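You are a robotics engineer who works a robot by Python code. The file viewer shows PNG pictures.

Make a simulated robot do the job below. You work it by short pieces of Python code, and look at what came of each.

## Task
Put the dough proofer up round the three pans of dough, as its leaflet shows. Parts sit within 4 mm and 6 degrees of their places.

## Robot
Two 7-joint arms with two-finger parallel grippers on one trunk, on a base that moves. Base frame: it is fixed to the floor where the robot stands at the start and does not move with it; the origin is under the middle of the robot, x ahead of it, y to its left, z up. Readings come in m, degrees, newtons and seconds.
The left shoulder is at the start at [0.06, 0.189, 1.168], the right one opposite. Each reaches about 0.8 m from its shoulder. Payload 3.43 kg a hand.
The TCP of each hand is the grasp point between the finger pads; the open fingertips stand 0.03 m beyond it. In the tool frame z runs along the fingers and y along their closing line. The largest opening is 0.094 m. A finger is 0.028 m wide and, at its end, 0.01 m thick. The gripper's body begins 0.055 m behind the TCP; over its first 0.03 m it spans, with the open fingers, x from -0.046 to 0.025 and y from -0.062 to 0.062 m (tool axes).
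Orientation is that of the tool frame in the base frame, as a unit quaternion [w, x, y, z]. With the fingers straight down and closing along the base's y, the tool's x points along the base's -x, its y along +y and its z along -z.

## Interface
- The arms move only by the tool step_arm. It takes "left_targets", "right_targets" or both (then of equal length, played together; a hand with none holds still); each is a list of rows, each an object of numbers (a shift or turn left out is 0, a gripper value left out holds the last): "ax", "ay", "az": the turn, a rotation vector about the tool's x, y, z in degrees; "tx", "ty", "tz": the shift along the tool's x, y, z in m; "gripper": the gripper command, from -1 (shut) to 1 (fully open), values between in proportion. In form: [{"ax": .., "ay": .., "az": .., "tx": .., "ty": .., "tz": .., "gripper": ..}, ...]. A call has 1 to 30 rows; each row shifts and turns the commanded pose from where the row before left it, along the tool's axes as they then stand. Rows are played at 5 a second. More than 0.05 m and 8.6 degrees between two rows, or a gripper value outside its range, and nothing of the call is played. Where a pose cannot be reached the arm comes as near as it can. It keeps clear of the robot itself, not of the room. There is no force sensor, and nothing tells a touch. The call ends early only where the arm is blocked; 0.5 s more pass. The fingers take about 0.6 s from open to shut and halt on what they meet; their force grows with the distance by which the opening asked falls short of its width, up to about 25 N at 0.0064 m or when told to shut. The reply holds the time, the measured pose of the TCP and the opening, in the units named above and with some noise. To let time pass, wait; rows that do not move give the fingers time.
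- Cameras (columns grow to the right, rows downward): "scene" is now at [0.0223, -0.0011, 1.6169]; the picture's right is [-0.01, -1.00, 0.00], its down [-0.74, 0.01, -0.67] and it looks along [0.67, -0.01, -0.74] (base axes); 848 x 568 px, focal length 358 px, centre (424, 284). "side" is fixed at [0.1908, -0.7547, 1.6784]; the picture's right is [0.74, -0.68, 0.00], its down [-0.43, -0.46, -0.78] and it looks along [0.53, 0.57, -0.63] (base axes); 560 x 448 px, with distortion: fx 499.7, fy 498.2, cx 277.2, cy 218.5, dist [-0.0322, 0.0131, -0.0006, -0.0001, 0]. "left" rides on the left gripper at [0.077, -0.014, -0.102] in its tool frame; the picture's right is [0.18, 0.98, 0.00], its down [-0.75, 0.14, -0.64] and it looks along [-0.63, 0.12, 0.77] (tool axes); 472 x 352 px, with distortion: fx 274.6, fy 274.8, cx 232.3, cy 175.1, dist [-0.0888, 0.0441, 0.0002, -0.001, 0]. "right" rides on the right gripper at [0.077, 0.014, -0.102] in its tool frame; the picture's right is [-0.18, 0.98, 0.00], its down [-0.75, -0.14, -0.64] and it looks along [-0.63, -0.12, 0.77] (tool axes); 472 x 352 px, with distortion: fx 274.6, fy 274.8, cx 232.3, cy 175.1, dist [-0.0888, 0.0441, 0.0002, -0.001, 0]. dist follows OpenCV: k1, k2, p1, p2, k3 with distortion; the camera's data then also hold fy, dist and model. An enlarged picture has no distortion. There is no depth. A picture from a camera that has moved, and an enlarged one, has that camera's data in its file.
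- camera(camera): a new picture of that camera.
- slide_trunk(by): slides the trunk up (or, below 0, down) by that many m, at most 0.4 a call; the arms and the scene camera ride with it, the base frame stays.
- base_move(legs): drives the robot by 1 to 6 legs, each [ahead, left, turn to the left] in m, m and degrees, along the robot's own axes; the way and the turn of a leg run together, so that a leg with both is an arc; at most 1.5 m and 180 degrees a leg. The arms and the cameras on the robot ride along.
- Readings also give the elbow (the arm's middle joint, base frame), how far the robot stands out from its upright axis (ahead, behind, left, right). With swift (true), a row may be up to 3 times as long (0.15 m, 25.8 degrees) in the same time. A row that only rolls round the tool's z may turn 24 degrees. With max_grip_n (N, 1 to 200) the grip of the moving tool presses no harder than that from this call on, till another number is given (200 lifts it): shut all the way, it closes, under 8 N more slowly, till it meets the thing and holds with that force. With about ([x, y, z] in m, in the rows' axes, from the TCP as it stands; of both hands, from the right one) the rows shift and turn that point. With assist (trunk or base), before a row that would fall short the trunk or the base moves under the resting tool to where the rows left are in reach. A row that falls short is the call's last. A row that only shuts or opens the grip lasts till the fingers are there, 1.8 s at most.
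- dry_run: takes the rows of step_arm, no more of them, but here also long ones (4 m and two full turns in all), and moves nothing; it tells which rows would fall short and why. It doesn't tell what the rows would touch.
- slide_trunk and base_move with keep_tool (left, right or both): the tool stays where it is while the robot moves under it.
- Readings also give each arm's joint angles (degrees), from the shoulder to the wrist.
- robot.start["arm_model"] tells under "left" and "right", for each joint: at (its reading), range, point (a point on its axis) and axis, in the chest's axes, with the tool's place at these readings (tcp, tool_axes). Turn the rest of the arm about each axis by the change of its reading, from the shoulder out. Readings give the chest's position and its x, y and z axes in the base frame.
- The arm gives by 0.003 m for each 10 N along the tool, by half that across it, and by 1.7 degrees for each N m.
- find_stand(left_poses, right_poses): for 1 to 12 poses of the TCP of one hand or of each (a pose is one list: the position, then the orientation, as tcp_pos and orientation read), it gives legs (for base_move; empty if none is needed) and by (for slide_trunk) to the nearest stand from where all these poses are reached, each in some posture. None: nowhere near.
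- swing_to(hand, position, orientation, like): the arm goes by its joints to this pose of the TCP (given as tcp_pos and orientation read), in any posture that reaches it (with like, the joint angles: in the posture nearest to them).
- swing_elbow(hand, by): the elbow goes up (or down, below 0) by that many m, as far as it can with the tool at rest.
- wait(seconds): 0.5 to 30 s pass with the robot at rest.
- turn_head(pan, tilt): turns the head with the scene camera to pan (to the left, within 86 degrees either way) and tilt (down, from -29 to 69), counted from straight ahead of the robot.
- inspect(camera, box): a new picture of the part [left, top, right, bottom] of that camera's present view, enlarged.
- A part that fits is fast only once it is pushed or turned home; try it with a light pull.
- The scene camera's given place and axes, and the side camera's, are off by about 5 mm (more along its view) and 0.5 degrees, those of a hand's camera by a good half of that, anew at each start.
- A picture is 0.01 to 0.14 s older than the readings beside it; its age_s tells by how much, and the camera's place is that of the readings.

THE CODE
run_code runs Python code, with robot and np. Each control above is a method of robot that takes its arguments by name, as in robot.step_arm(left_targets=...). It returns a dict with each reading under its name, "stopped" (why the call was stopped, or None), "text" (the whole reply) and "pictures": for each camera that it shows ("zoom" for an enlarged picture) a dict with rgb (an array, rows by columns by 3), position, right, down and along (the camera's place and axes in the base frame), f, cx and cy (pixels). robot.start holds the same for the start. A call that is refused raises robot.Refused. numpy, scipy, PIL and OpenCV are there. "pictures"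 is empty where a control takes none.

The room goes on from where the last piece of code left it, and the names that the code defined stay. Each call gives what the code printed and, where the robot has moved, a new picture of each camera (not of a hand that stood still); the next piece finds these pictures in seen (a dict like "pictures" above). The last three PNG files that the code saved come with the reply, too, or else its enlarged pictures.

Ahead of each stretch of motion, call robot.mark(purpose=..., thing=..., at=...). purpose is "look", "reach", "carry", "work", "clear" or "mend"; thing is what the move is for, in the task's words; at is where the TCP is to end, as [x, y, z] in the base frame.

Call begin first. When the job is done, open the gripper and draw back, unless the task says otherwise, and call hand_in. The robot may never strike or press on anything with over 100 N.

Request:
begin()

```text
The code runs in /workdir/runs/start0.
time: 0.0
left_tcp_pos: [0.3837, 0.153, 1.1437]
left_orientation: [0.0, 0.001, 1.0, 0.0]
left_width: 0.0942
left_joint angles: [-6.3, 7.9, 2.3, 114.8, 0.0, 55.0, 6.3]
left_elbow: [0.1423, 0.179, 1.4736]
right_tcp_pos: [0.3071, -0.1676, 1.1302]
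right_orientation: [-0.001, 0.0, 1.0, 0.0]
right_width: 0.0942
right_joint angles: [-4.8, -12.6, 17.7, 123.6, 0.0, 51.3, 4.8]
right_elbow: [0.0732, -0.1856, 1.4792]
trunk travel left (down, up): [-0.74, 0.25]
robot x, y, heading: [0.0016, -0.0003, -0.2]
stands out: [0.43, 0.23, 0.261, 0.26]
chest position: [0.0006, -0.0004, 1.1682]
chest axes: [[1.0, 0.0, -0.0007], [0.0, 1.0, 0.0], [0.0007, 0.0, 1.0]]
head pan, tilt: [-0.7, 48.0]
at 0 s; pictures: scene, right, left, side
```

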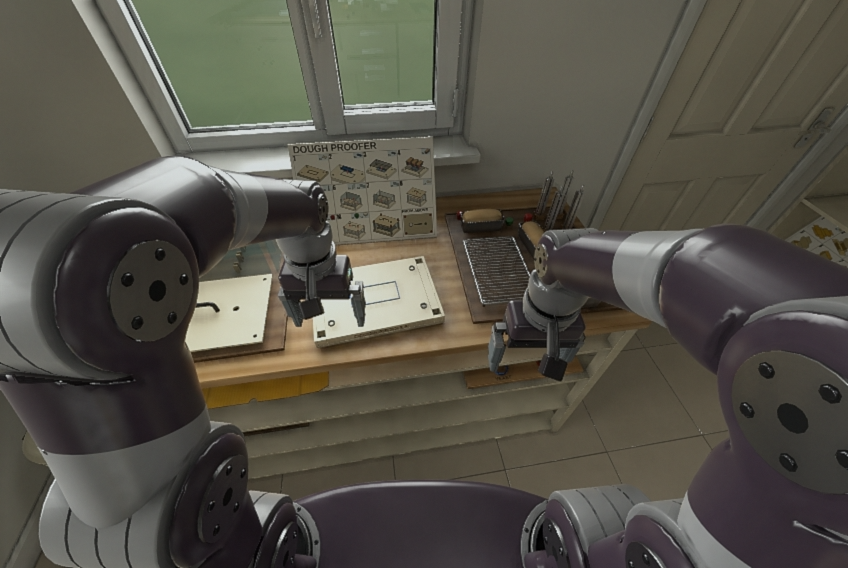

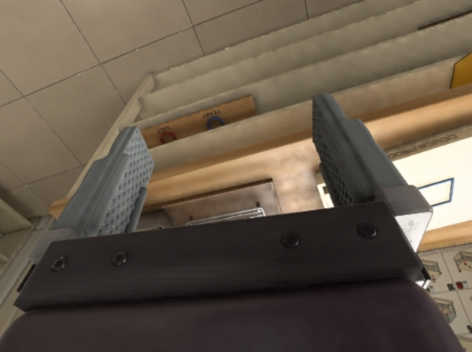

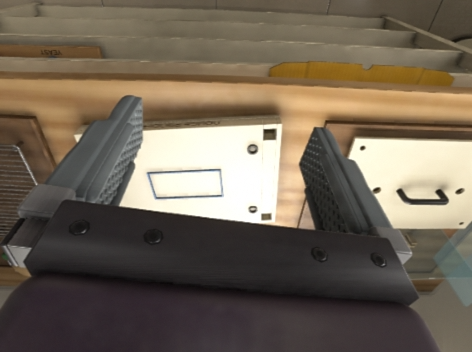

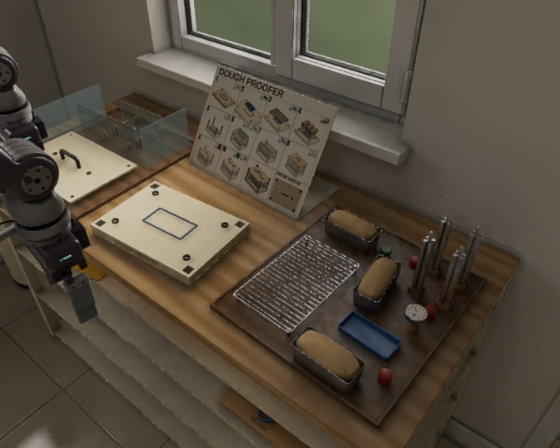

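```python
r=robot.inspect(camera="scene", box=[285,130,445,250])
print(r['text'])
r=robot.inspect(camera="side", box=[185,55,345,220])
print(robot.start.keys())
print(robot.start['arm_model'])
```

```text
4.73 times; it has an f, cx and cy of its own
dict_keys(['stopped', 'text', 'time', 'left_tcp_pos', 'left_orientation', 'left_width', 'left_joint angles', 'left_elbow', 'right_tcp_pos', 'right_orientation', 'right_width', 'right_joint angles', 'right_elbow', 'trunk travel left (down, up)', 'robot x, y, heading', 'stands out', 'chest position', 'chest axes', 'head pan, tilt', 'pictures', 'arm_model'])
{'left': {'at': [-6.31, 7.87, 2.29, 114.83, -0.01, 55.01, 6.31], 'range': [[-129.0, 129.0], [-18.0, 155.0], [-26.0, 95.0], [2.0, 147.0], [-164.0, 164.0], [-115.0, 55.0], [-172.0, 172.0]], 'point': [[0.0592, 0.1889, -0.0996], [0.0592, 0.1889, 0.0004], [0.0807, 0.1865, 0.1577], [0.1423, 0.1797, 0.3079], [0.2326, 0.1697, 0.2868], [0.3824, 0.1532, 0.1814], [0.3825, 0.1532, 0.1114]], 'axis': [[-0.0007, 0.0, 1.0], [0.1098, 0.994, 0.0], [0.1098, 0.994, 0.0], [0.1098, 0.994, 0.0], [-0.8147, 0.09, 0.5729], [0.1099, 0.9939, 0.0001], [-0.0007, 0.0, 1.0]], 'slides': [False, False, False, False, False, False, False], 'tcp': [0.3826, 0.1532, -0.0236], 'tool_axes': [[-1.0, 0.0, -0.0007], [0.0, 1.0, 0.0], [0.0007, 0.0, -1.0]]}, 'right': {'at': [-4.8, -12.56, 17.65, 123.6, -0.02, 51.32, 4.81], 'range': [[-129.0, 129.0], [-18.0, 155.0], [-26.0, 95.0], [2.0, 147.0], [-164.0, 164.0], [-115.0, 55.0], [-172.0, 172.0]], 'point': [[0.0592, -0.1888, -0.0995], [0.0592, -0.1888, 0.0005], [0.0246, -0.1917, 0.1554], [0.073, -0.1876, 0.3105], [0.1619, -0.1801, 0.2835], [0.3051, -0.1681, 0.1686], [0.3051, -0.1681, 0.0986]], 'axis': [[0.0007, 0.0, -1.0], [-0.0837, 0.9965, -0.0001], [-0.0837, 0.9965, -0.0001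], [-0.0837, 0.9965, -0.0001], [0.7782, 0.0653, -0.6246], [-0.0839, 0.9965, -0.0003], [0.0005, -0.0003, -1.0]], 'slides': [False, False, False, False, False, False, False], 'tcp': [0.3052, -0.1682, -0.0364], 'tool_axes': [[-1.0, 0.0, -0.0005], [0.0, 1.0, -0.0003], [0.0005, -0.0003, -1.0]]}}
at 0 s; pictures: 002_zoom.png, 003_zoom.png
```

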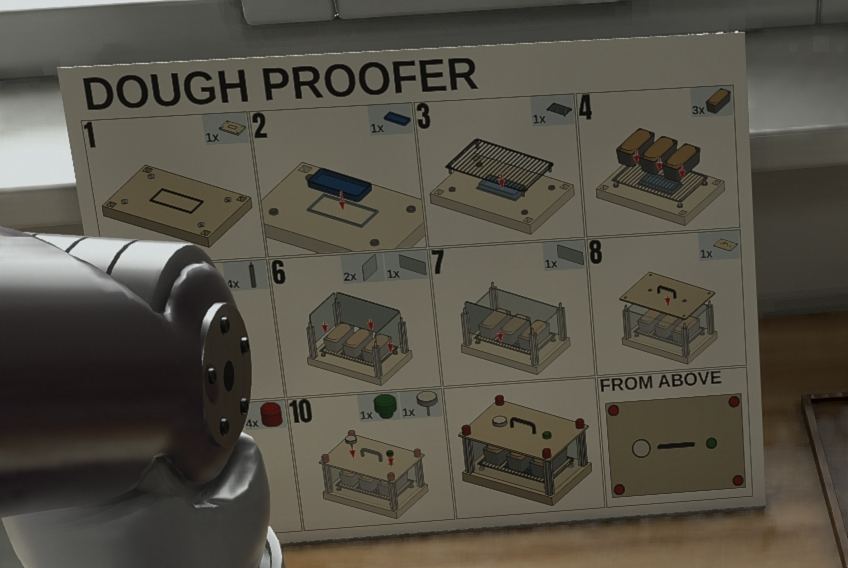

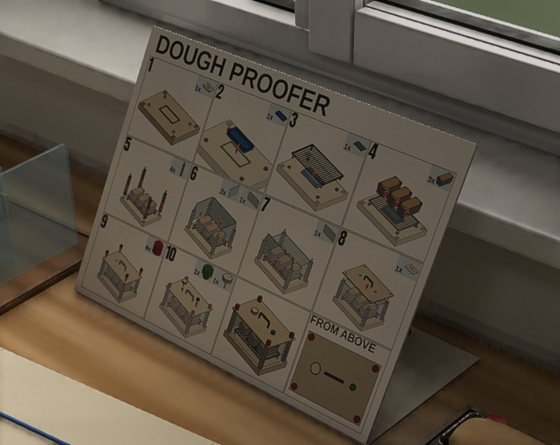

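```python
from PIL import Image
def zoom(cam, box, name=None):
    r=robot.inspect(camera=cam, box=box)
    p=r['pictures']['zoom']
    if name: Image.fromarray(p['rgb']).save(name)
    return p
a=zoom("scene",[298,150,368,197]); b=zoom("scene",[360,144,430,191]); c=zoom("scene",[335,175,405,222])
print(a['rgb'].shape,a['f'])
```

```text
(568, 848, 3) 4332.4
at 0 s; pictures: 004_zoom.png, 005_zoom.png, 006_zoom.png
```

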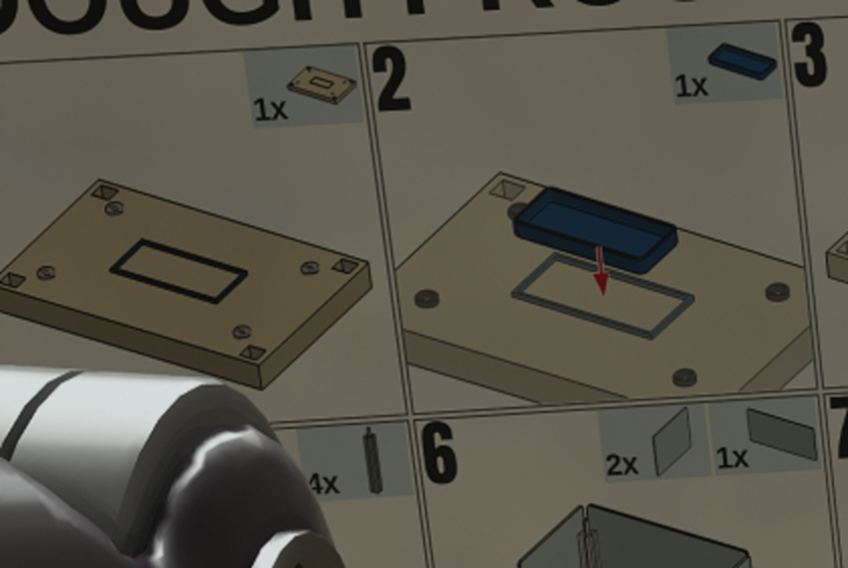

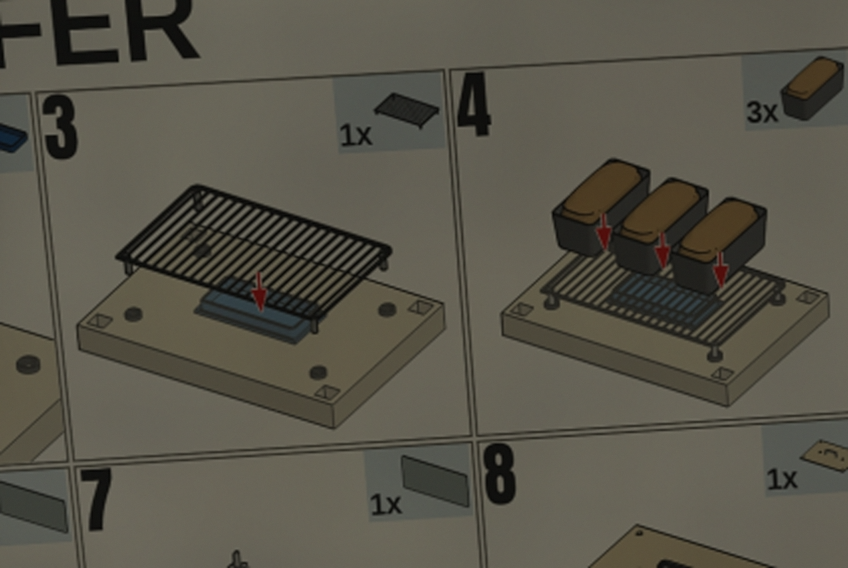

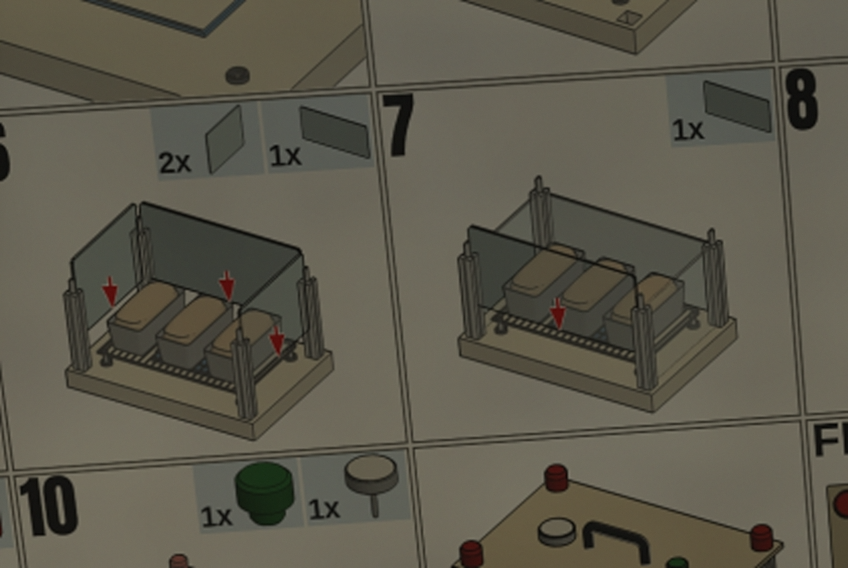

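```python
a=zoom("scene",[375,170,445,217]); b=zoom("scene",[335,200,405,247]); c=zoom("scene",[375,196,445,243])
```

```text
at 0 s; pictures: 007_zoom.png, 008_zoom.png, 009_zoom.png
```

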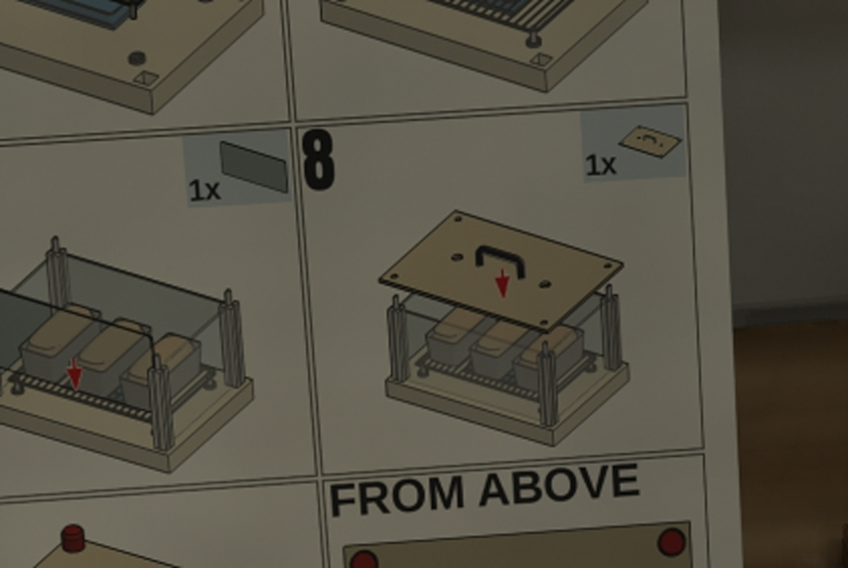

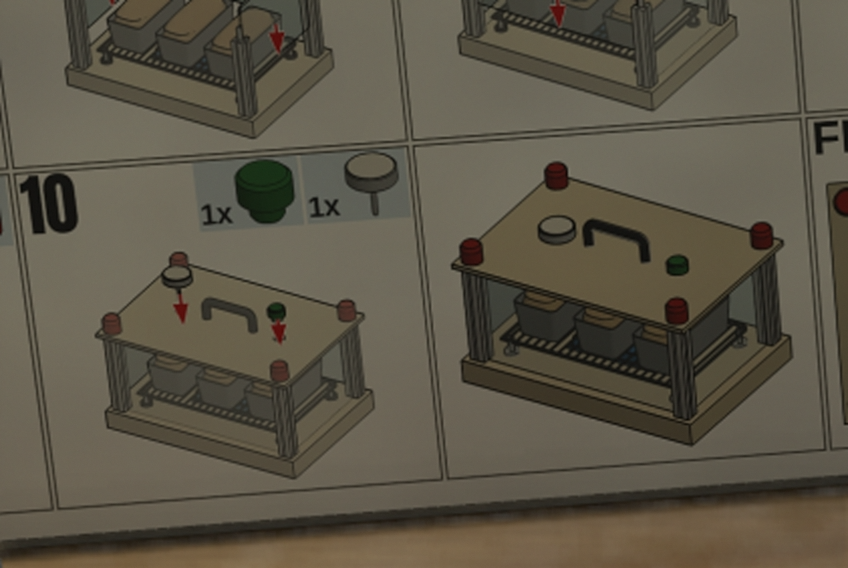

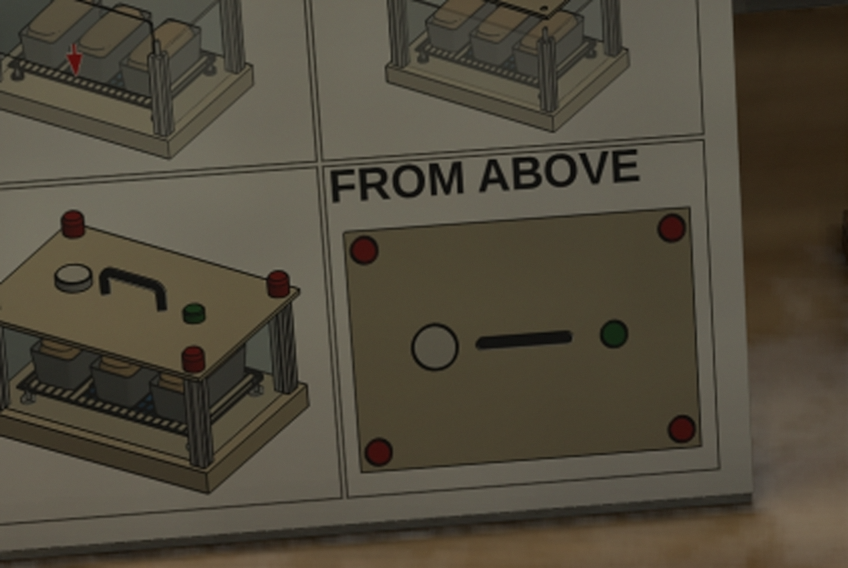

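```python
a=zoom("side",[195,108,260,180]); b=zoom("side",[290,200,500,400]); c=zoom("side",[390,205,500,345])
```

```text
at 0 s; pictures: 010_zoom.png, 011_zoom.png, 012_zoom.png
```

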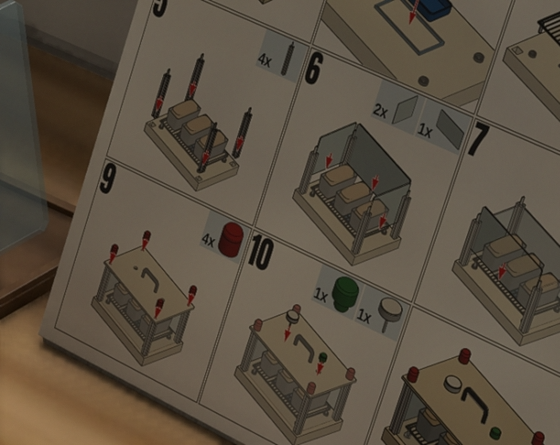

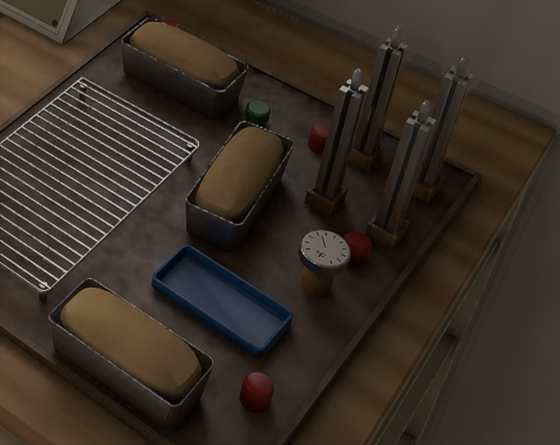

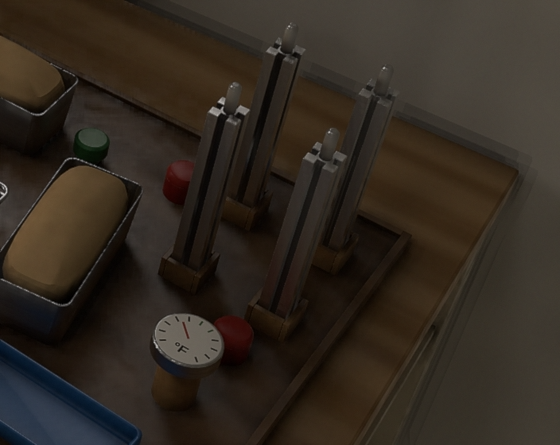

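```python
a=zoom("side",[20,75,210,215]); b=zoom("side",[85,170,260,290]); c=zoom("scene",[305,250,455,355])
```

```text
at 0 s; pictures: 013_zoom.png, 014_zoom.png, 015_zoom.png
```

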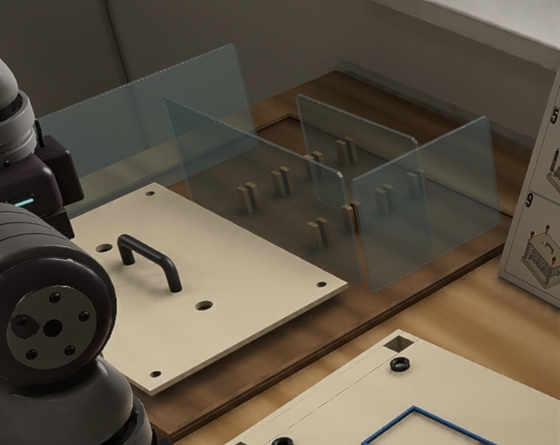

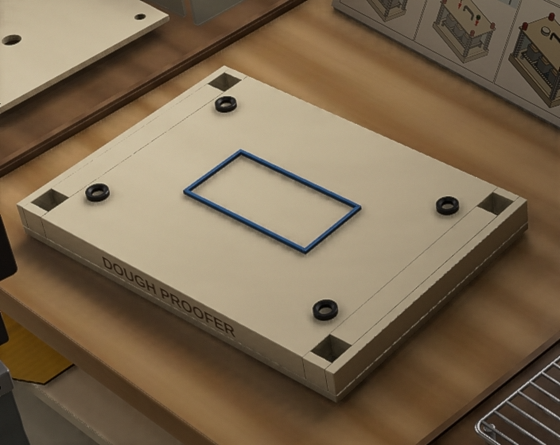

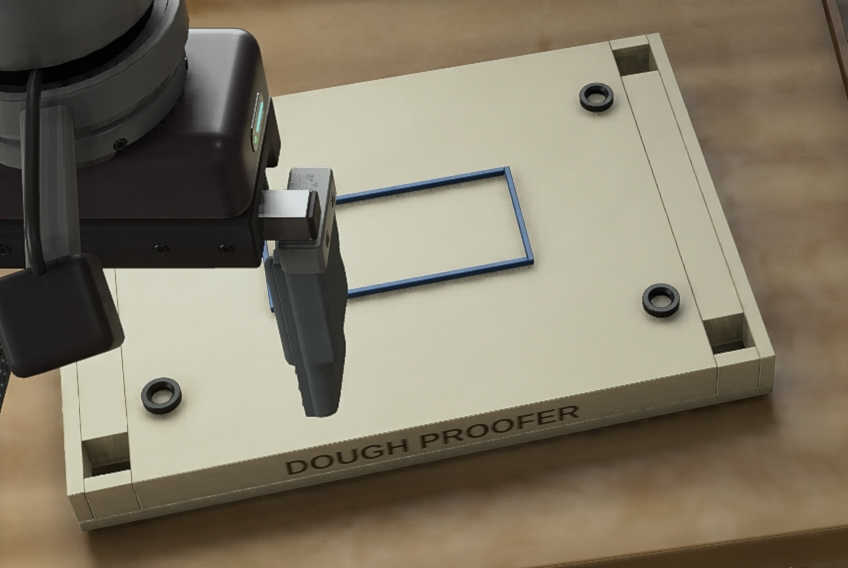

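```python
for k,p in robot.start['pictures'].items():
    print(k,{kk:(vv if kk!='rgb' else vv.shape) for kk,vv in p.items()})
print({kk:(vv if kk!='rgb' else vv.shape) for kk,vv in c.items()})
print({kk:(vv if kk!='rgb' else vv.shape) for kk,vv in b.items()})
import os; print(os.listdir('.'))
print([m for m in dir(robot) if not m.startswith('_')])
```

```text
scene {'position': array([ 2.2300e-02, -1.1000e-03,  1.6169e+00]), 'right': array([-0.0129, -0.9999,  0.    ]), 'down': array([-0.7439,  0.0096, -0.6682]), 'along': array([ 0.6682, -0.0086, -0.7439]), 'f': 358.5, 'cx': 424.0, 'cy': 284.0, 'age_s': 0.077, 'rgb': (568, 848, 3)}
right {'position': array([ 0.2296, -0.1531,  1.2318]), 'right': array([ 1.850e-01,  9.827e-01, -8.000e-04]), 'down': array([ 0.7536, -0.1414,  0.6419]), 'along': array([ 0.6307, -0.1193, -0.7668]), 'f': 274.6, 'cx': 232.3, 'cy': 175.1, 'fy': 274.8, 'dist': array([-0.0888,  0.0441,  0.0002, -0.001 ,  0.    ]), 'model': 'radial', 'age_s': 0.079, 'rgb': (352, 472, 3)}
left {'position': array([0.3078, 0.1398, 1.2456]), 'right': array([-1.827e-01,  9.832e-01,  1.000e-04]), 'down': array([0.7547, 0.1402, 0.6409]), 'along': array([ 0.6302,  0.1171, -0.7676]), 'f': 274.6, 'cx': 232.3, 'cy': 175.1, 'fy': 274.8, 'dist': array([-0.0888,  0.0441,  0.0002, -0.001 ,  0.    ]), 'model': 'radial', 'age_s': 0.087, 'rgb': (352, 472, 3)}
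side {'position': array([ 0.1908, -0.7547,  1.6784]), 'right': array([ 0.7354, -0.6777,  0.    ]), 'down': array([-0.4278, -0.4642, -0.7756]), 'along': array([ 0.5256,  0.5703, -0.6313]), 'f': 499.7, 'cx': 277.2, 'cy': 218.5, 'fy': 498.2, 'dist': array([-0.0322,  0.0131, -0.0006, -0.0001,  0.    ]), 'model': 'radial', 'age_s': 0.077, 'rgb': (448, 560, 3)}
{'position': array([ 2.2300e-02, -1.1000e-03,  1.6169e+00]), 'right': array([-0.0129, -0.9999,  0.    ]), 'down': array([-0.7439,  0.0096, -0.6682]), 'along': array([ 0.6682, -0.0086, -0.7439]), 'f': 1939.3, 'cx': 662.0, 'cy': 183.9, 'age_s': 0.077, 'rgb': (568, 848, 3)}
{'position': array([ 0.1908, -0.7547,  1.6784]), 'right': array([ 0.7354, -0.6777,  0.    ]), 'down': array([-0.4278, -0.4642, -0.7756]), 'along': array([ 0.5256,  0.5703, -0.6313]), 'f': 1590.0, 'cx': 614.5, 'cy': 185.5, 'age_s': 0.077, 'rgb': (445, 560, 3)}
['now.json', '.link', '.new', '.mark', '.shown', 'printed.txt', 'pics']
['Refused', 'start']
at 0 s; pictures: none, as the robot has not moved
```

```python
import cv2, pickle, json
from scipy.spatial.transform import Rotation as Rot
from scipy.optimize import least_squares
from PIL import ImageDraw
np.set_printoptions(precision=4, suppress=True, linewidth=160)
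def q2R(q): return Rot.from_quat([q[1],q[2],q[3],q[0]]).as_matrix()
def R2q(R):
    q=Rot.from_matrix(R).as_quat(); return [q[3],q[0],q[1],q[2]]
def camR(p):
    M=np.array([p['right'],p['down'],p['along']]).T
    U,_,Vt=np.linalg.svd(M); return U@Vt
CORR={}   # cam -> (dt, drot) in camera axes
def campose(p):
    R=camR(p); t=np.array(p['position'],float)
    c=CORR.get(p.get('cam'))
    if c is not None:
        t=t+R@c[:3]; R=R@Rot.from_rotvec(c[3:]).as_matrix()
    return R,t
def Kd(p):
    K=np.array([[p['f'],0,p['cx']],[0,p.get('fy',p['f']),p['cy']],[0,0,1.]])
    return K,np.array(p.get('dist',np.zeros(5)),float)
def ray(p,uv):
    K,d=Kd(p); R,t=campose(p)
    n=cv2.undistortPoints(np.array(uv,float).reshape(-1,1,2),K,d).reshape(2)
    v=R@np.array([n[0],n[1],1.]); return t,v/np.linalg.norm(v)
def proj(p,X):
    K,d=Kd(p); R,t=campose(p)
    X=np.array(X,float).reshape(-1,3)
    Xc=(X-t)@R
    uv,_=cv2.projectPoints(Xc,np.zeros(3),np.zeros(3),K,d)
    return uv.reshape(-1,2)
def onz(p,uv,z):
    t,v=ray(p,uv); return t+v*(z-t[2])/v[2]
def tri(*obs):
    A=np.zeros((3,3));b=np.zeros(3);L=[]
    for p,uv in obs:
        t,v=ray(p,uv); M=np.eye(3)-np.outer(v,v); A+=M;b+=M@t;L.append((t,M))
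    X=np.linalg.solve(A,b)
    return X,np.array([np.linalg.norm(M@(X-t)) for t,M in L])
P={}
def zoom(cam, box, name=None, gain=None):
    r=robot.inspect(camera=cam, box=[float(x) for x in box])
    p=dict(r['pictures']['zoom']); p['cam']=cam
    p['rd']={k:v for k,v in r.items() if k not in('pictures','text')}
    if name: P[name]=p
    return p
def shot(cam,name=None):
    r=robot.camera(camera=cam)
    p=dict(r['pictures'][cam]); p['cam']=cam
    p['rd']={k:v for k,v in r.items() if k not in('pictures','text')}
    if name: P[name]=p
    return p
def show(p,fn,crop=None,s=1,gamma=1.0,pts=None,lines=None,grid=0):
    im=p['rgb'].astype(float)/255
    im=(np.clip(im,0,1)**gamma*255).astype(np.uint8)
    x0,y0=0,0
    if crop is not None:
        x0,y0,x1,y1=[int(v) for v in crop]; x0=max(x0,0); y0=max(y0,0); im=im[y0:y1,x0:x1]
    I=Image.fromarray(im).resize((int(im.shape[1]*s),int(im.shape[0]*s)),Image.BICUBIC)
    D=ImageDraw.Draw(I)
    T=lambda u:((u[0]-x0+0.5)*s-0.5,(u[1]-y0+0.5)*s-0.5)
    if grid:
        for x in range((x0//grid+1)*grid,x0+im.shape[1],grid):
            xx=T((x,0))[0]; D.line([(xx,0),(xx,8)],fill=(255,255,0)); D.text((xx+2,8),str(x),fill=(255,255,0))
        for y in range((y0//grid+1)*grid,y0+im.shape[0],grid):
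            yy=T((0,y))[1]; D.line([(0,yy),(8,yy)],fill=(255,255,0)); D.text((10,yy-5),str(y),fill=(255,255,0))
    if pts is not None:
        for u in np.array(pts).reshape(-1,2):
            x,y=T(u); D.line([(x-4,y),(x+4,y)],fill=(255,0,255)); D.line([(x,y-4),(x,y+4)],fill=(255,0,255))
    if lines is not None:
        for l in lines:
            D.line([T(u) for u in l],fill=(255,0,0))
    if fn: I.save(fn)
    return I
for k,p in robot.start['pictures'].items():
    P['s0_'+k]=dict(p); P['s0_'+k]['cam']=k
sb=zoom("side",[85,170,260,290],'sb'); cb=zoom("scene",[305,250,455,355],'cb')
print(sb['rd'])
for n,u1,u2 in [('ringFR',(325.5,309),(661,299)),('ringBR',(447.5,204),(596,96)),('ringFL',(97,191.5),(161,395)),('cornerFR',(334,373),(774,356)),('cornerBR',(527,199),(659,33)),('cornerFL',(17,205),(69,494)),('botFR',(336,402),(772,392))]:
    print(n,*tri((sb,u1),(cb,u2)))
```

```text
{'stopped': None, '3.18 times; it has an f, cx and cy of its own': ''}
ringFR [ 0.5983 -0.0081  0.8933] [0.0002 0.0002]
ringBR [0.7337 0.0242 0.8942] [0.0001 0.0001]
ringFL [0.5429 0.22   0.8956] [0.0008 0.0008]
cornerFR [ 0.5682 -0.0605  0.8882] [0.0002 0.0002]
cornerBR [ 0.7852 -0.0092  0.8904] [0.0004 0.0004]
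cornerFL [0.492  0.2528 0.8916] [0.0016 0.0016]
botFR [ 0.5664 -0.0607  0.8614] [0.0002 0.0002]
at 0 s; pictures: 016_zoom.png, 017_zoom.png
```

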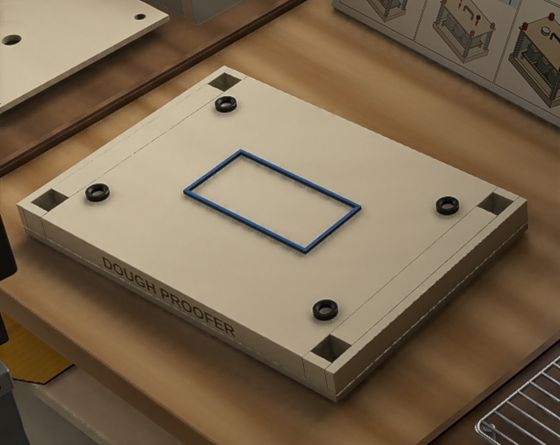

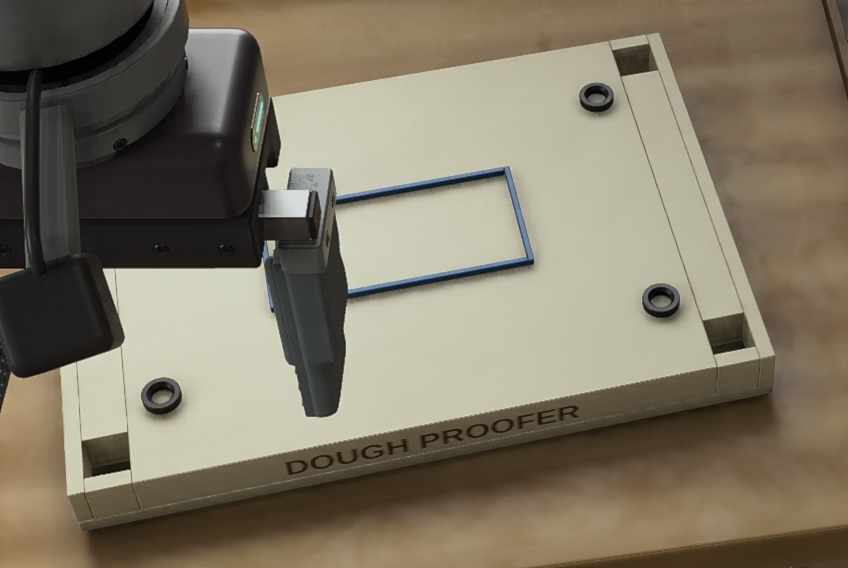

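```python
def ortho(p,z,xr,yr,res=0.001,fn=None,gamma=0.7,step=0.05):
    xs=np.arange(xr[1],xr[0],-res); ys=np.arange(yr[1],yr[0],-res)
    X,Y=np.meshgrid(xs,ys,indexing='ij')
    uv=proj(p,np.stack([X.ravel(),Y.ravel(),np.full(X.size,z)],1)).reshape(X.shape+(2,)).astype(np.float32)
    im=cv2.remap(p['rgb'],uv[...,0],uv[...,1],cv2.INTER_CUBIC)
    im=((im/255.)**gamma*255).astype(np.uint8)
    I=Image.fromarray(im); D=ImageDraw.Draw(I)
    for x in np.arange(np.ceil(xr[0]/step)*step,xr[1],step):
        r=(xr[1]-x)/res; D.line([(0,r),(10,r)],fill=(255,255,0)); D.text((12,r-5),'%.3f'%x,fill=(255,255,0))
        for y in np.arange(np.ceil(yr[0]/step)*step,yr[1],step):
            c=(yr[1]-y)/res; D.line([(c-2,r),(c+2,r)],fill=(0,255,255)); D.line([(c,r-2),(c,r+2)],fill=(0,255,255))
    for y in np.arange(np.ceil(yr[0]/step)*step,yr[1],step):
        c=(yr[1]-y)/res; D.line([(c,0),(c,10)],fill=(255,255,0)); D.text((c-12,12),'%.3f'%y,fill=(255,255,0))
    if fn: I.save(fn)
    return I
ortho(P['s0_side'],0.865,(0.35,1.1),(-0.7,0.9),0.0012,'o1.png',step=0.1)
zl=zoom("left",[300,100,472,300],'zl0'); show(zl,'o2.png',gamma=0.7)
zs=zoom("scene",[170,225,300,365],'zs0'); show(zs,'o3.png',gamma=0.7)
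```

```text
at 0 s; pictures: o1.png, o2.png, o3.png
```

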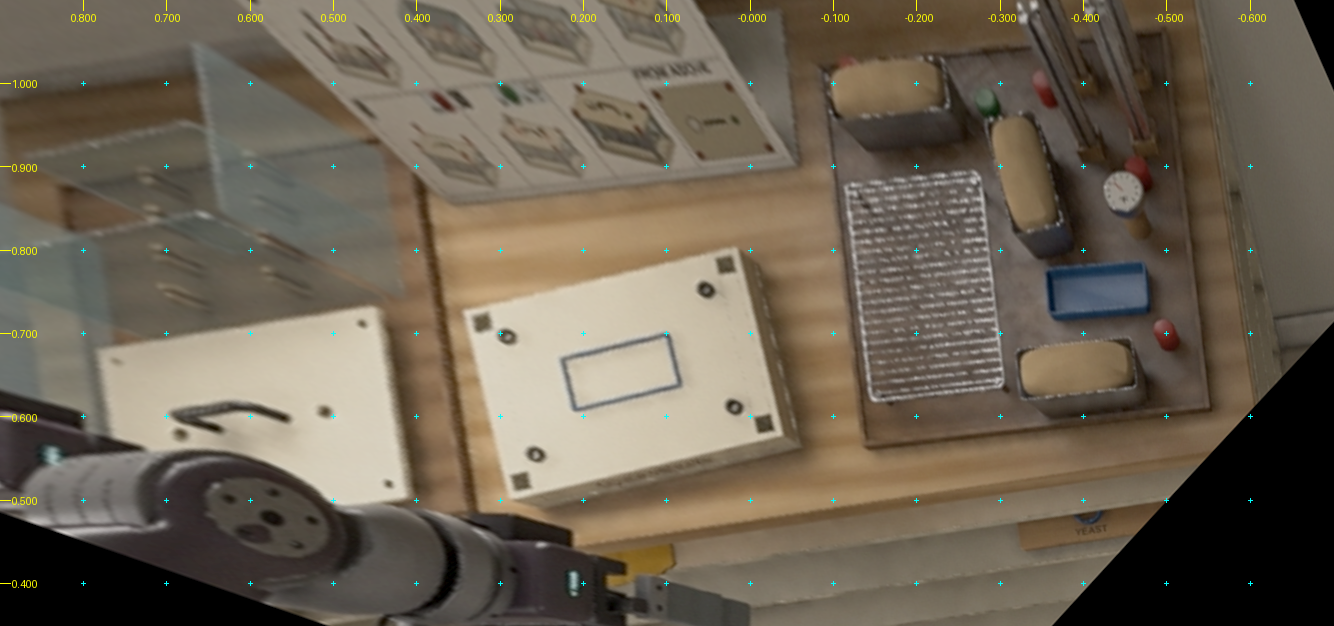

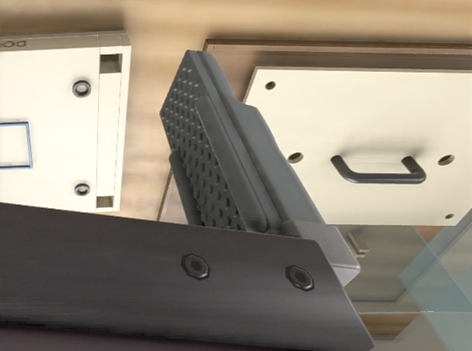

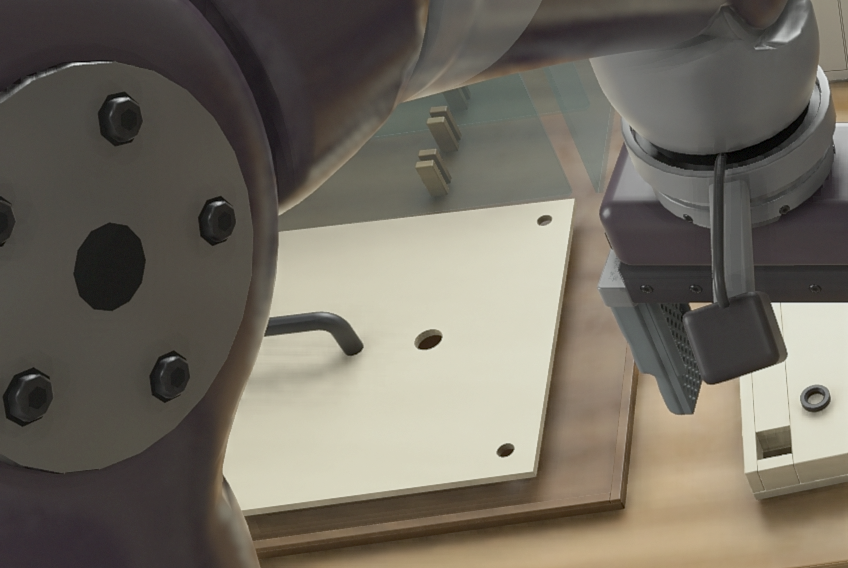

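```python
a=zoom("scene",[455,228,545,312],'c_rack'); show(a,'o1.png',gamma=0.7)
a=zoom("side",[230,232,365,338],'s_rack'); show(a,'o2.png',s=1.6,gamma=0.7)
a=zoom("side",[400,210,493,315],'s_posts'); show(a,'o3.png',s=2,gamma=0.6)
```

```text
at 0 s; pictures: o1.png, o2.png, o3.png
```

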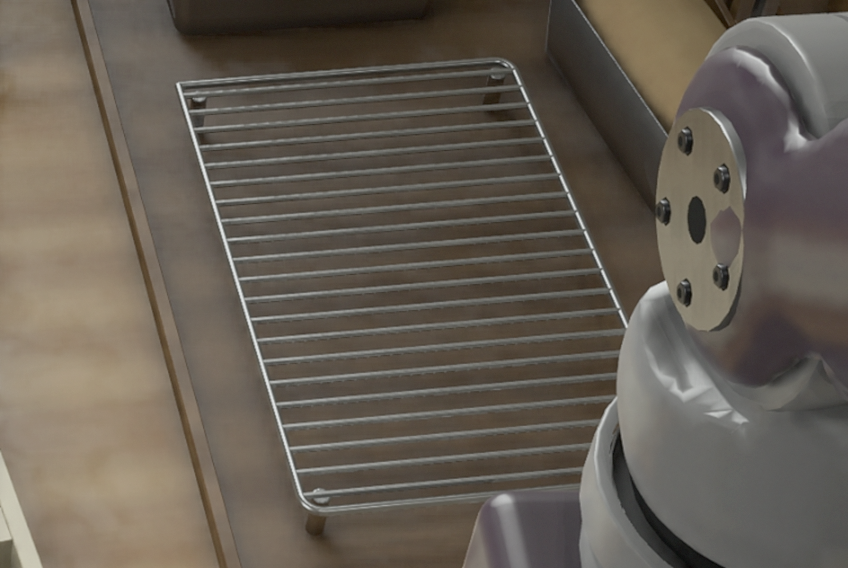

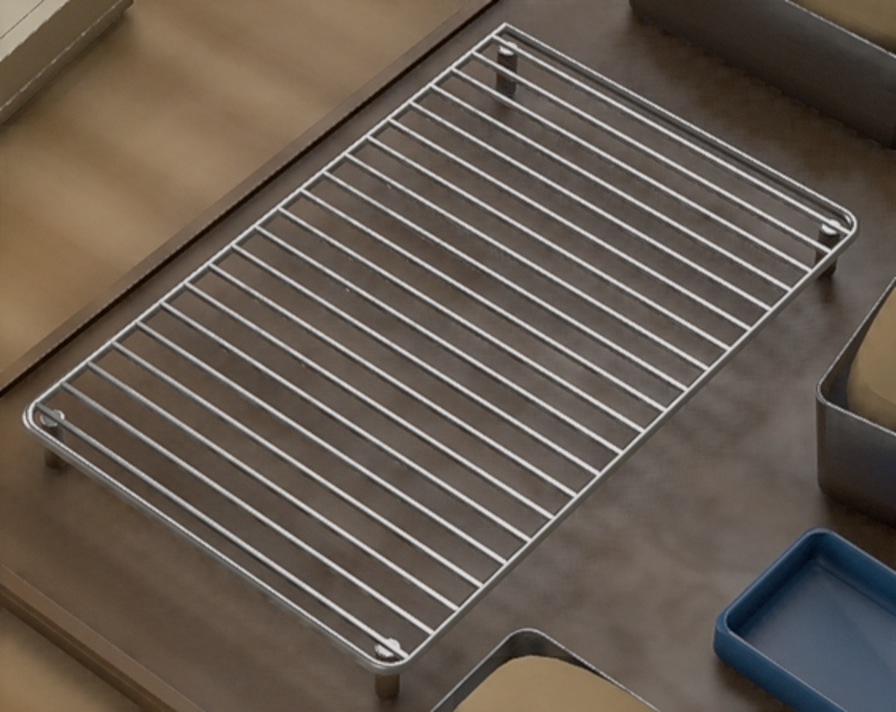

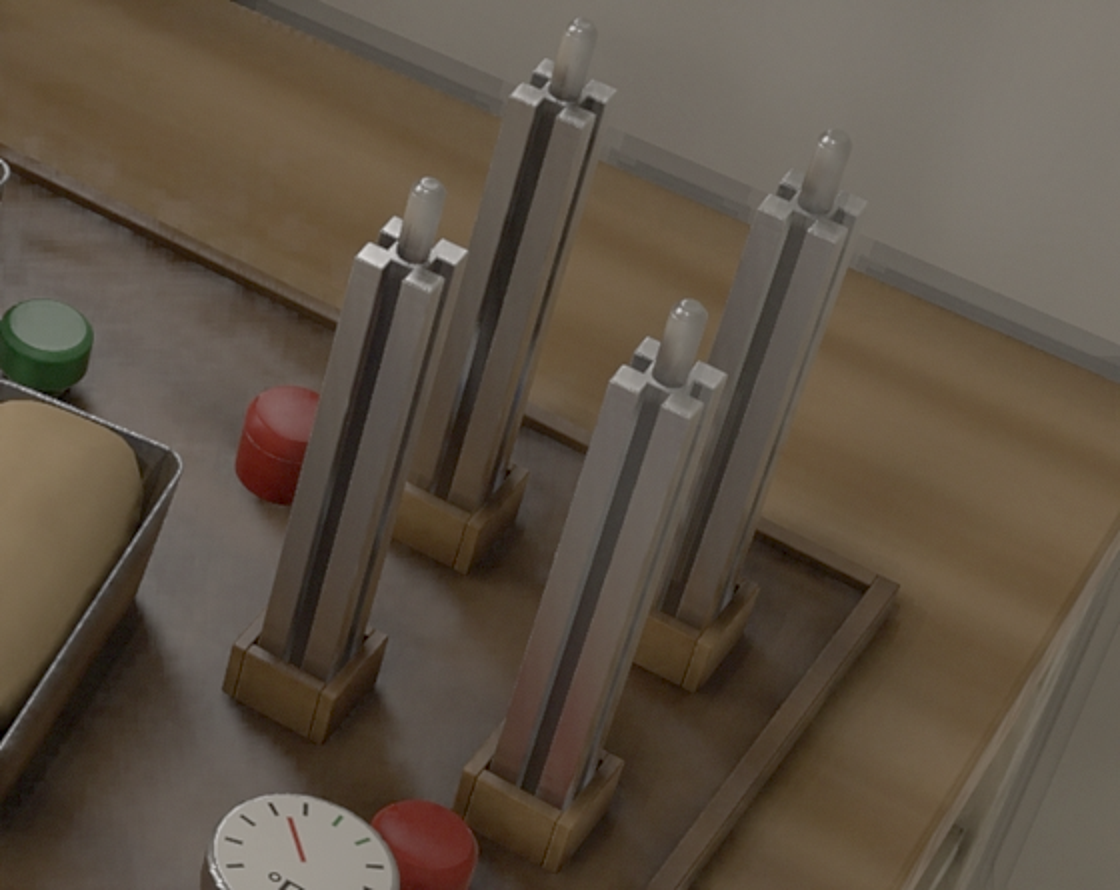

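```python
AM=robot.start['arm_model']
def fk(hand,q,full=False):
    m=AM[hand]; R=np.eye(3); t=np.zeros(3); pts=[]
    for i in range(7):
        a=np.array(m['axis'][i]); a=a/np.linalg.norm(a); p=np.array(m['point'][i])
        pts.append(R@p+t)
        Ri=Rot.from_rotvec(a*np.radians(q[i]-m['at'][i])).as_matrix()
        t=R@(p-Ri@p)+t; R=R@Ri
    T=np.array(m['tool_axes']).T
    if full: return R@np.array(m['tcp'])+t,R@T,np.array(pts)
    return R@np.array(m['tcp'])+t,R@T
def Rz(d): return Rot.from_euler('z',d,degrees=True).as_matrix()
def Ry(d): return Rot.from_euler('y',d,degrees=True).as_matrix()
def Rx(d): return Rot.from_euler('x',d,degrees=True).as_matrix()
R0=np.diag([-1.,1,-1])
def down(yaw,pitch=0,roll=0):
    # yaw: heading of the hand; pitch>0: fingers lean forward along the heading; roll>0: fingers lean to its left
    return Rz(yaw)@Ry(-pitch)@Rx(roll)@R0
def pose7(p,R): return [float(v) for v in p]+[float(v) for v in R2q(R)]
for pos in [(0.7,0.0,0.9),(0.8,0,0.9),(0.9,0,0.9),(0.95,0,0.9),(1.0,0,0.9),(1.0,-0.47,1.0),(0.92,-0.47,1.0),(0.75,-0.42,0.89)]:
    try:
        r=robot.find_stand(right_poses=[pose7(pos,down(7))]); print(pos,r['text'])
    except robot.Refused as e: print(pos,e)
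```

```text
(0.7, 0.0, 0.9) legs: [[0.15, 0.075, 0.0], [0.0, 0.0, 15.0]]
by: 0.0
(0.8, 0, 0.9) legs: [[0.15, 0.0, 0.0], [0.0, 0.0, 60.0]]
by: 0.0
(0.9, 0, 0.9) legs: [[0.225, -0.075, 0.0], [0.0, 0.0, 90.0]]
by: 0.0
(0.95, 0, 0.9) legs: [[0.225, -0.075, 0.0], [0.0, 0.0, 90.0]]
by: 0.0
(1.0, 0, 0.9) legs: None
by: None
(1.0, -0.47, 1.0) legs: [[0.3, -0.45, 0.0], [0.0, 0.0, 90.0]]
by: 0.0
(0.92, -0.47, 1.0) legs: [[0.225, -0.375, 0.0], [0.0, 0.0, 60.0]]
by: 0.0
(0.75, -0.42, 0.89) legs: [[0.225, -0.15, 0.0]]
by: 0.0
at 0 s; pictures: scene, side
```

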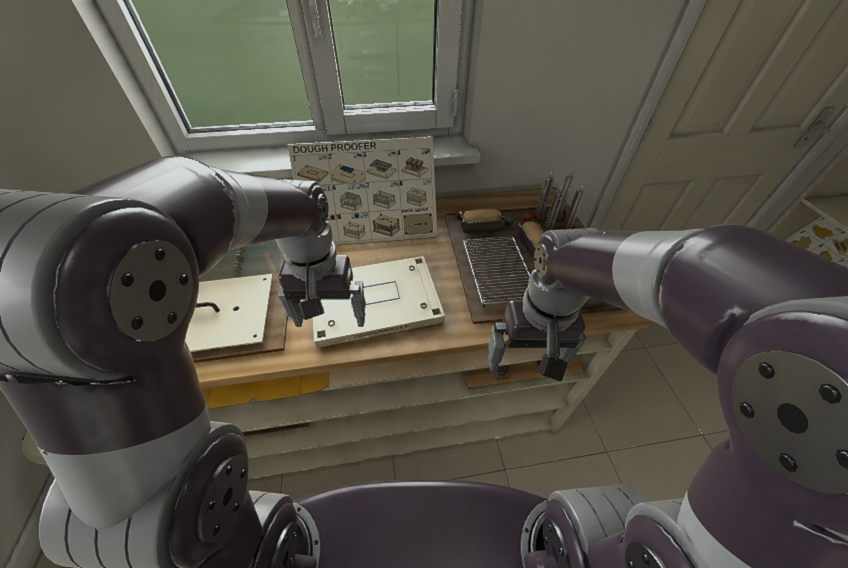

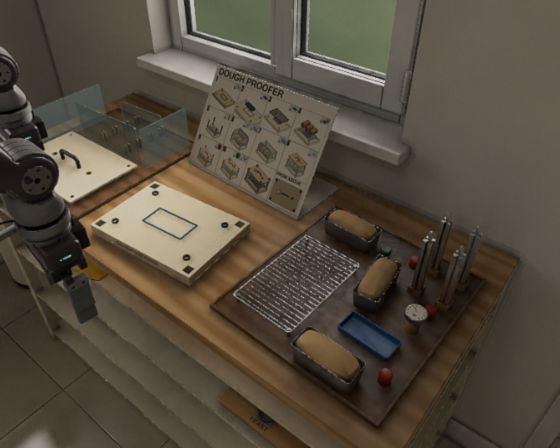

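```python
e1=onz(P['s0_scene'],(200,381),0.86); e2=onz(P['s0_scene'],(655,318),0.86); print(e1,e2)
def edge_dist(x,y):
    d=(e2-e1)[:2]; d/=np.linalg.norm(d); n=np.array([-d[1],d[0]]); 
    return abs((np.array([x,y])-e1[:2])@n)
import time
for y in [0.3,0.15,0.0,-0.15,-0.3,-0.45]:
    for x in [0.70,0.76,0.82,0.88]:
        r=robot.find_stand(right_poses=[pose7((x,y-0.19,0.9),down(0))],left_poses=[pose7((x,y+0.19,0.9),down(0))])
        L=r['legs']
        print(x,y,L,r['by'], None if not L else round(edge_dist(L[0][0],L[0][1]),3))
```

```text
[0.4111 0.5054 0.86  ] [ 0.5748 -0.6124  0.86  ]
0.7 0.3 [[0.15, 0.3, 0.0]] -0.1 0.288
0.76 0.3 [[0.15, 0.3, 0.0]] 0.0 0.288
0.82 0.3 None None None
0.88 0.3 None None None
0.7 0.15 [[0.225, -0.075, 0.0]] 0.0 0.268
0.76 0.15 [[0.225, 0.0, 0.0], [0.0, 0.0, 15.0]] 0.0 0.257
0.82 0.15 None None None
0.88 0.15 None None None
0.7 0.0 [[0.225, -0.075, 0.0]] 0.0 0.268
0.76 0.0 [[0.225, -0.075, 0.0]] -0.1 0.268
0.82 0.0 [[0.225, -0.075, 0.0]] 0.0 0.268
0.88 0.0 None None None
0.7 -0.15 [[0.225, -0.075, 0.0]] 0.0 0.268
0.76 -0.15 [[0.225, -0.15, 0.0]] -0.1 0.279
0.82 -0.15 [[0.225, -0.15, 0.0]] 0.0 0.279
0.88 -0.15 None None None
0.7 -0.3 [[0.225, -0.075, 0.0]] 0.0 0.268
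0.76 -0.3 [[0.225, -0.3, 0.0]] -0.1 0.301
0.82 -0.3 [[0.3, -0.525, 0.0], [0.0, 0.0, 15.0]] 0.0 0.259
0.88 -0.3 None None None
0.7 -0.45 [[0.225, -0.225, 0.0]] 0.0 0.29
0.76 -0.45 [[0.225, -0.45, 0.0]] -0.1 0.323
0.82 -0.45 [[0.3, -0.6, 0.0]] -0.1 0.27
0.88 -0.45 [[0.675, -0.9, 0.0]] 0.0 0.057
at 0 s; pictures: scene, side
```

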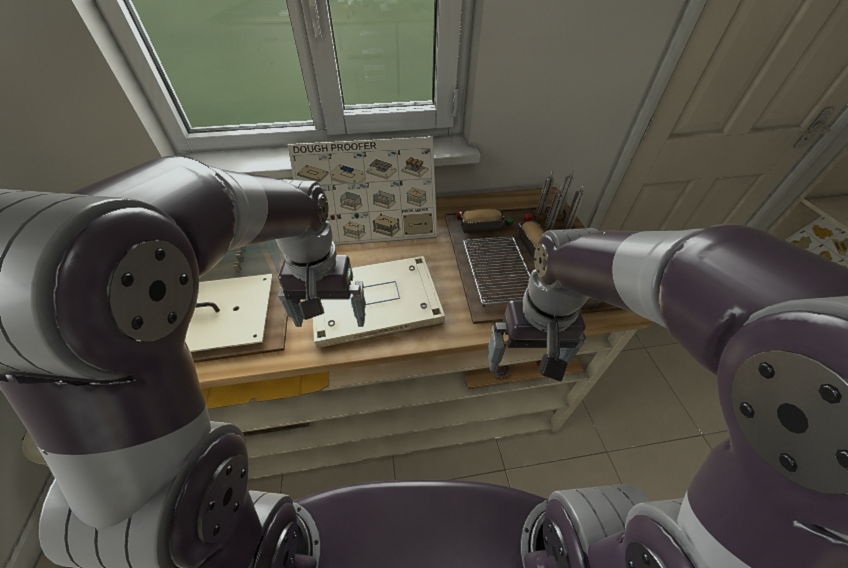

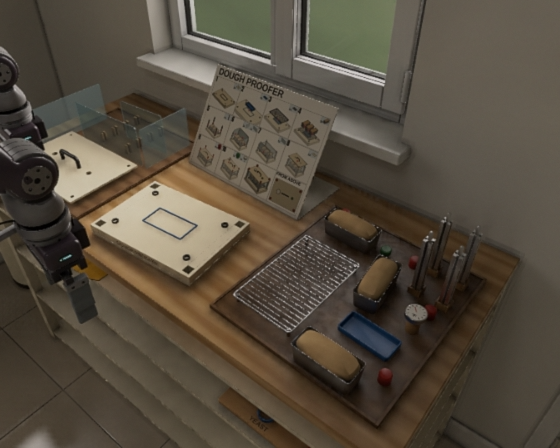

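```python
SIZE={'scene':(848,568),'side':(560,448),'left':(472,352),'right':(472,352)}
def hires(cam,box,name=None,Z=6.0):
    W,H=SIZE[cam]; tw,th=W/Z,H/Z
    x0,y0,x1,y1=box; x0=max(x0,0);y0=max(y0,0);x1=min(x1,W);y1=min(y1,H)
    nx=max(1,int(np.ceil((x1-x0-tw)/(tw*0.9)))+1); ny=max(1,int(np.ceil((y1-y0-th)/(th*0.9)))+1)
    cxs=np.linspace(x0+tw/2,x1-tw/2,nx) if nx>1 else [np.clip((x0+x1)/2,tw/2,W-tw/2)]
    cys=np.linspace(y0+th/2,y1-th/2,ny) if ny>1 else [np.clip((y0+y1)/2,th/2,H-th/2)]
    tiles=[zoom(cam,[max(cx-tw/2,0),max(cy-th/2,0),min(cx+tw/2,W),min(cy+th/2,H)]) for cy in cys for cx in cxs]
    f=float(np.median([t['f'] for t in tiles]))
    ext=np.array([[(-t['cx'])*f/t['f'],(-t['cy'])*f/t['f'],(t['rgb'].shape[1]-t['cx'])*f/t['f'],(t['rgb'].shape[0]-t['cy'])*f/t['f']] for t in tiles])
    cx=-np.floor(ext[:,0].min()); cy=-np.floor(ext[:,1].min())
    w=int(ext[:,2].max()+cx)+1; h=int(ext[:,3].max()+cy)+1
    acc=np.zeros((h,w,3),np.float32); wt=np.zeros((h,w),np.float32)
    for t in tiles:
        s=f/t['f']; M=np.array([[s,0,cx-t['cx']*s],[0,s,cy-t['cy']*s]])
        hh,ww=t['rgb'].shape[:2]
        m=np.minimum.outer(np.minimum(np.arange(hh),np.arange(hh)[::-1]),np.minimum(np.arange(ww),np.arange(ww)[::-1])).astype(np.float32).clip(0,30)
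        mm=cv2.warpAffine(m,M,(w,h)); acc+=cv2.warpAffine(t['rgb'].astype(np.float32),M,(w,h),flags=cv2.INTER_CUBIC,borderMode=cv2.BORDER_REPLICATE)*mm[...,None]; wt+=mm
    p={k:np.mean([t[k] for t in tiles],0) for k in('position','right','down','along')}
    p.update(f=f,cx=float(cx),cy=float(cy),cam=cam,rgb=(acc/np.maximum(wt,1e-6)[...,None]).clip(0,255).astype(np.uint8))
    p['spread']=np.std([t['position'] for t in tiles],0)
    if name: P[name]=p
    return p
t0=time.time()
for i in range(3):
    p=shot('left'); print(p['position'],p['along'],p['rd'])
p=hires('side',[20,50,530,410],'H0side'); print(p['rgb'].shape,p['f'],p['spread'],time.time()-t0)
p=hires('scene',[180,130,620,370],'H0scene'); print(p['rgb'].shape,p['f'],p['spread'],time.time()-t0)
show(P['H0side'],'o1.png',s=0.45,gamma=0.7,grid=200); show(P['H0scene'],'o2.png',s=0.5,gamma=0.7,grid=200)
```

```text
[0.3078 0.1398 1.2456] [ 0.6302  0.1171 -0.7676] {'stopped': None, 'taken': ''}
[0.3078 0.1398 1.2456] [ 0.6302  0.1171 -0.7676] {'stopped': None, 'taken': ''}
[0.3078 0.1398 1.2456] [ 0.6302  0.1171 -0.7676] {'stopped': None, 'taken': ''}
(2153, 3048, 3) 2945.6 [0. 0. 0.] 41.22731304168701
(1440, 2640, 3) 2150.2 [0. 0. 0.] 53.22770977020264
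at 0 s; pictures: o1.png, o2.png
```

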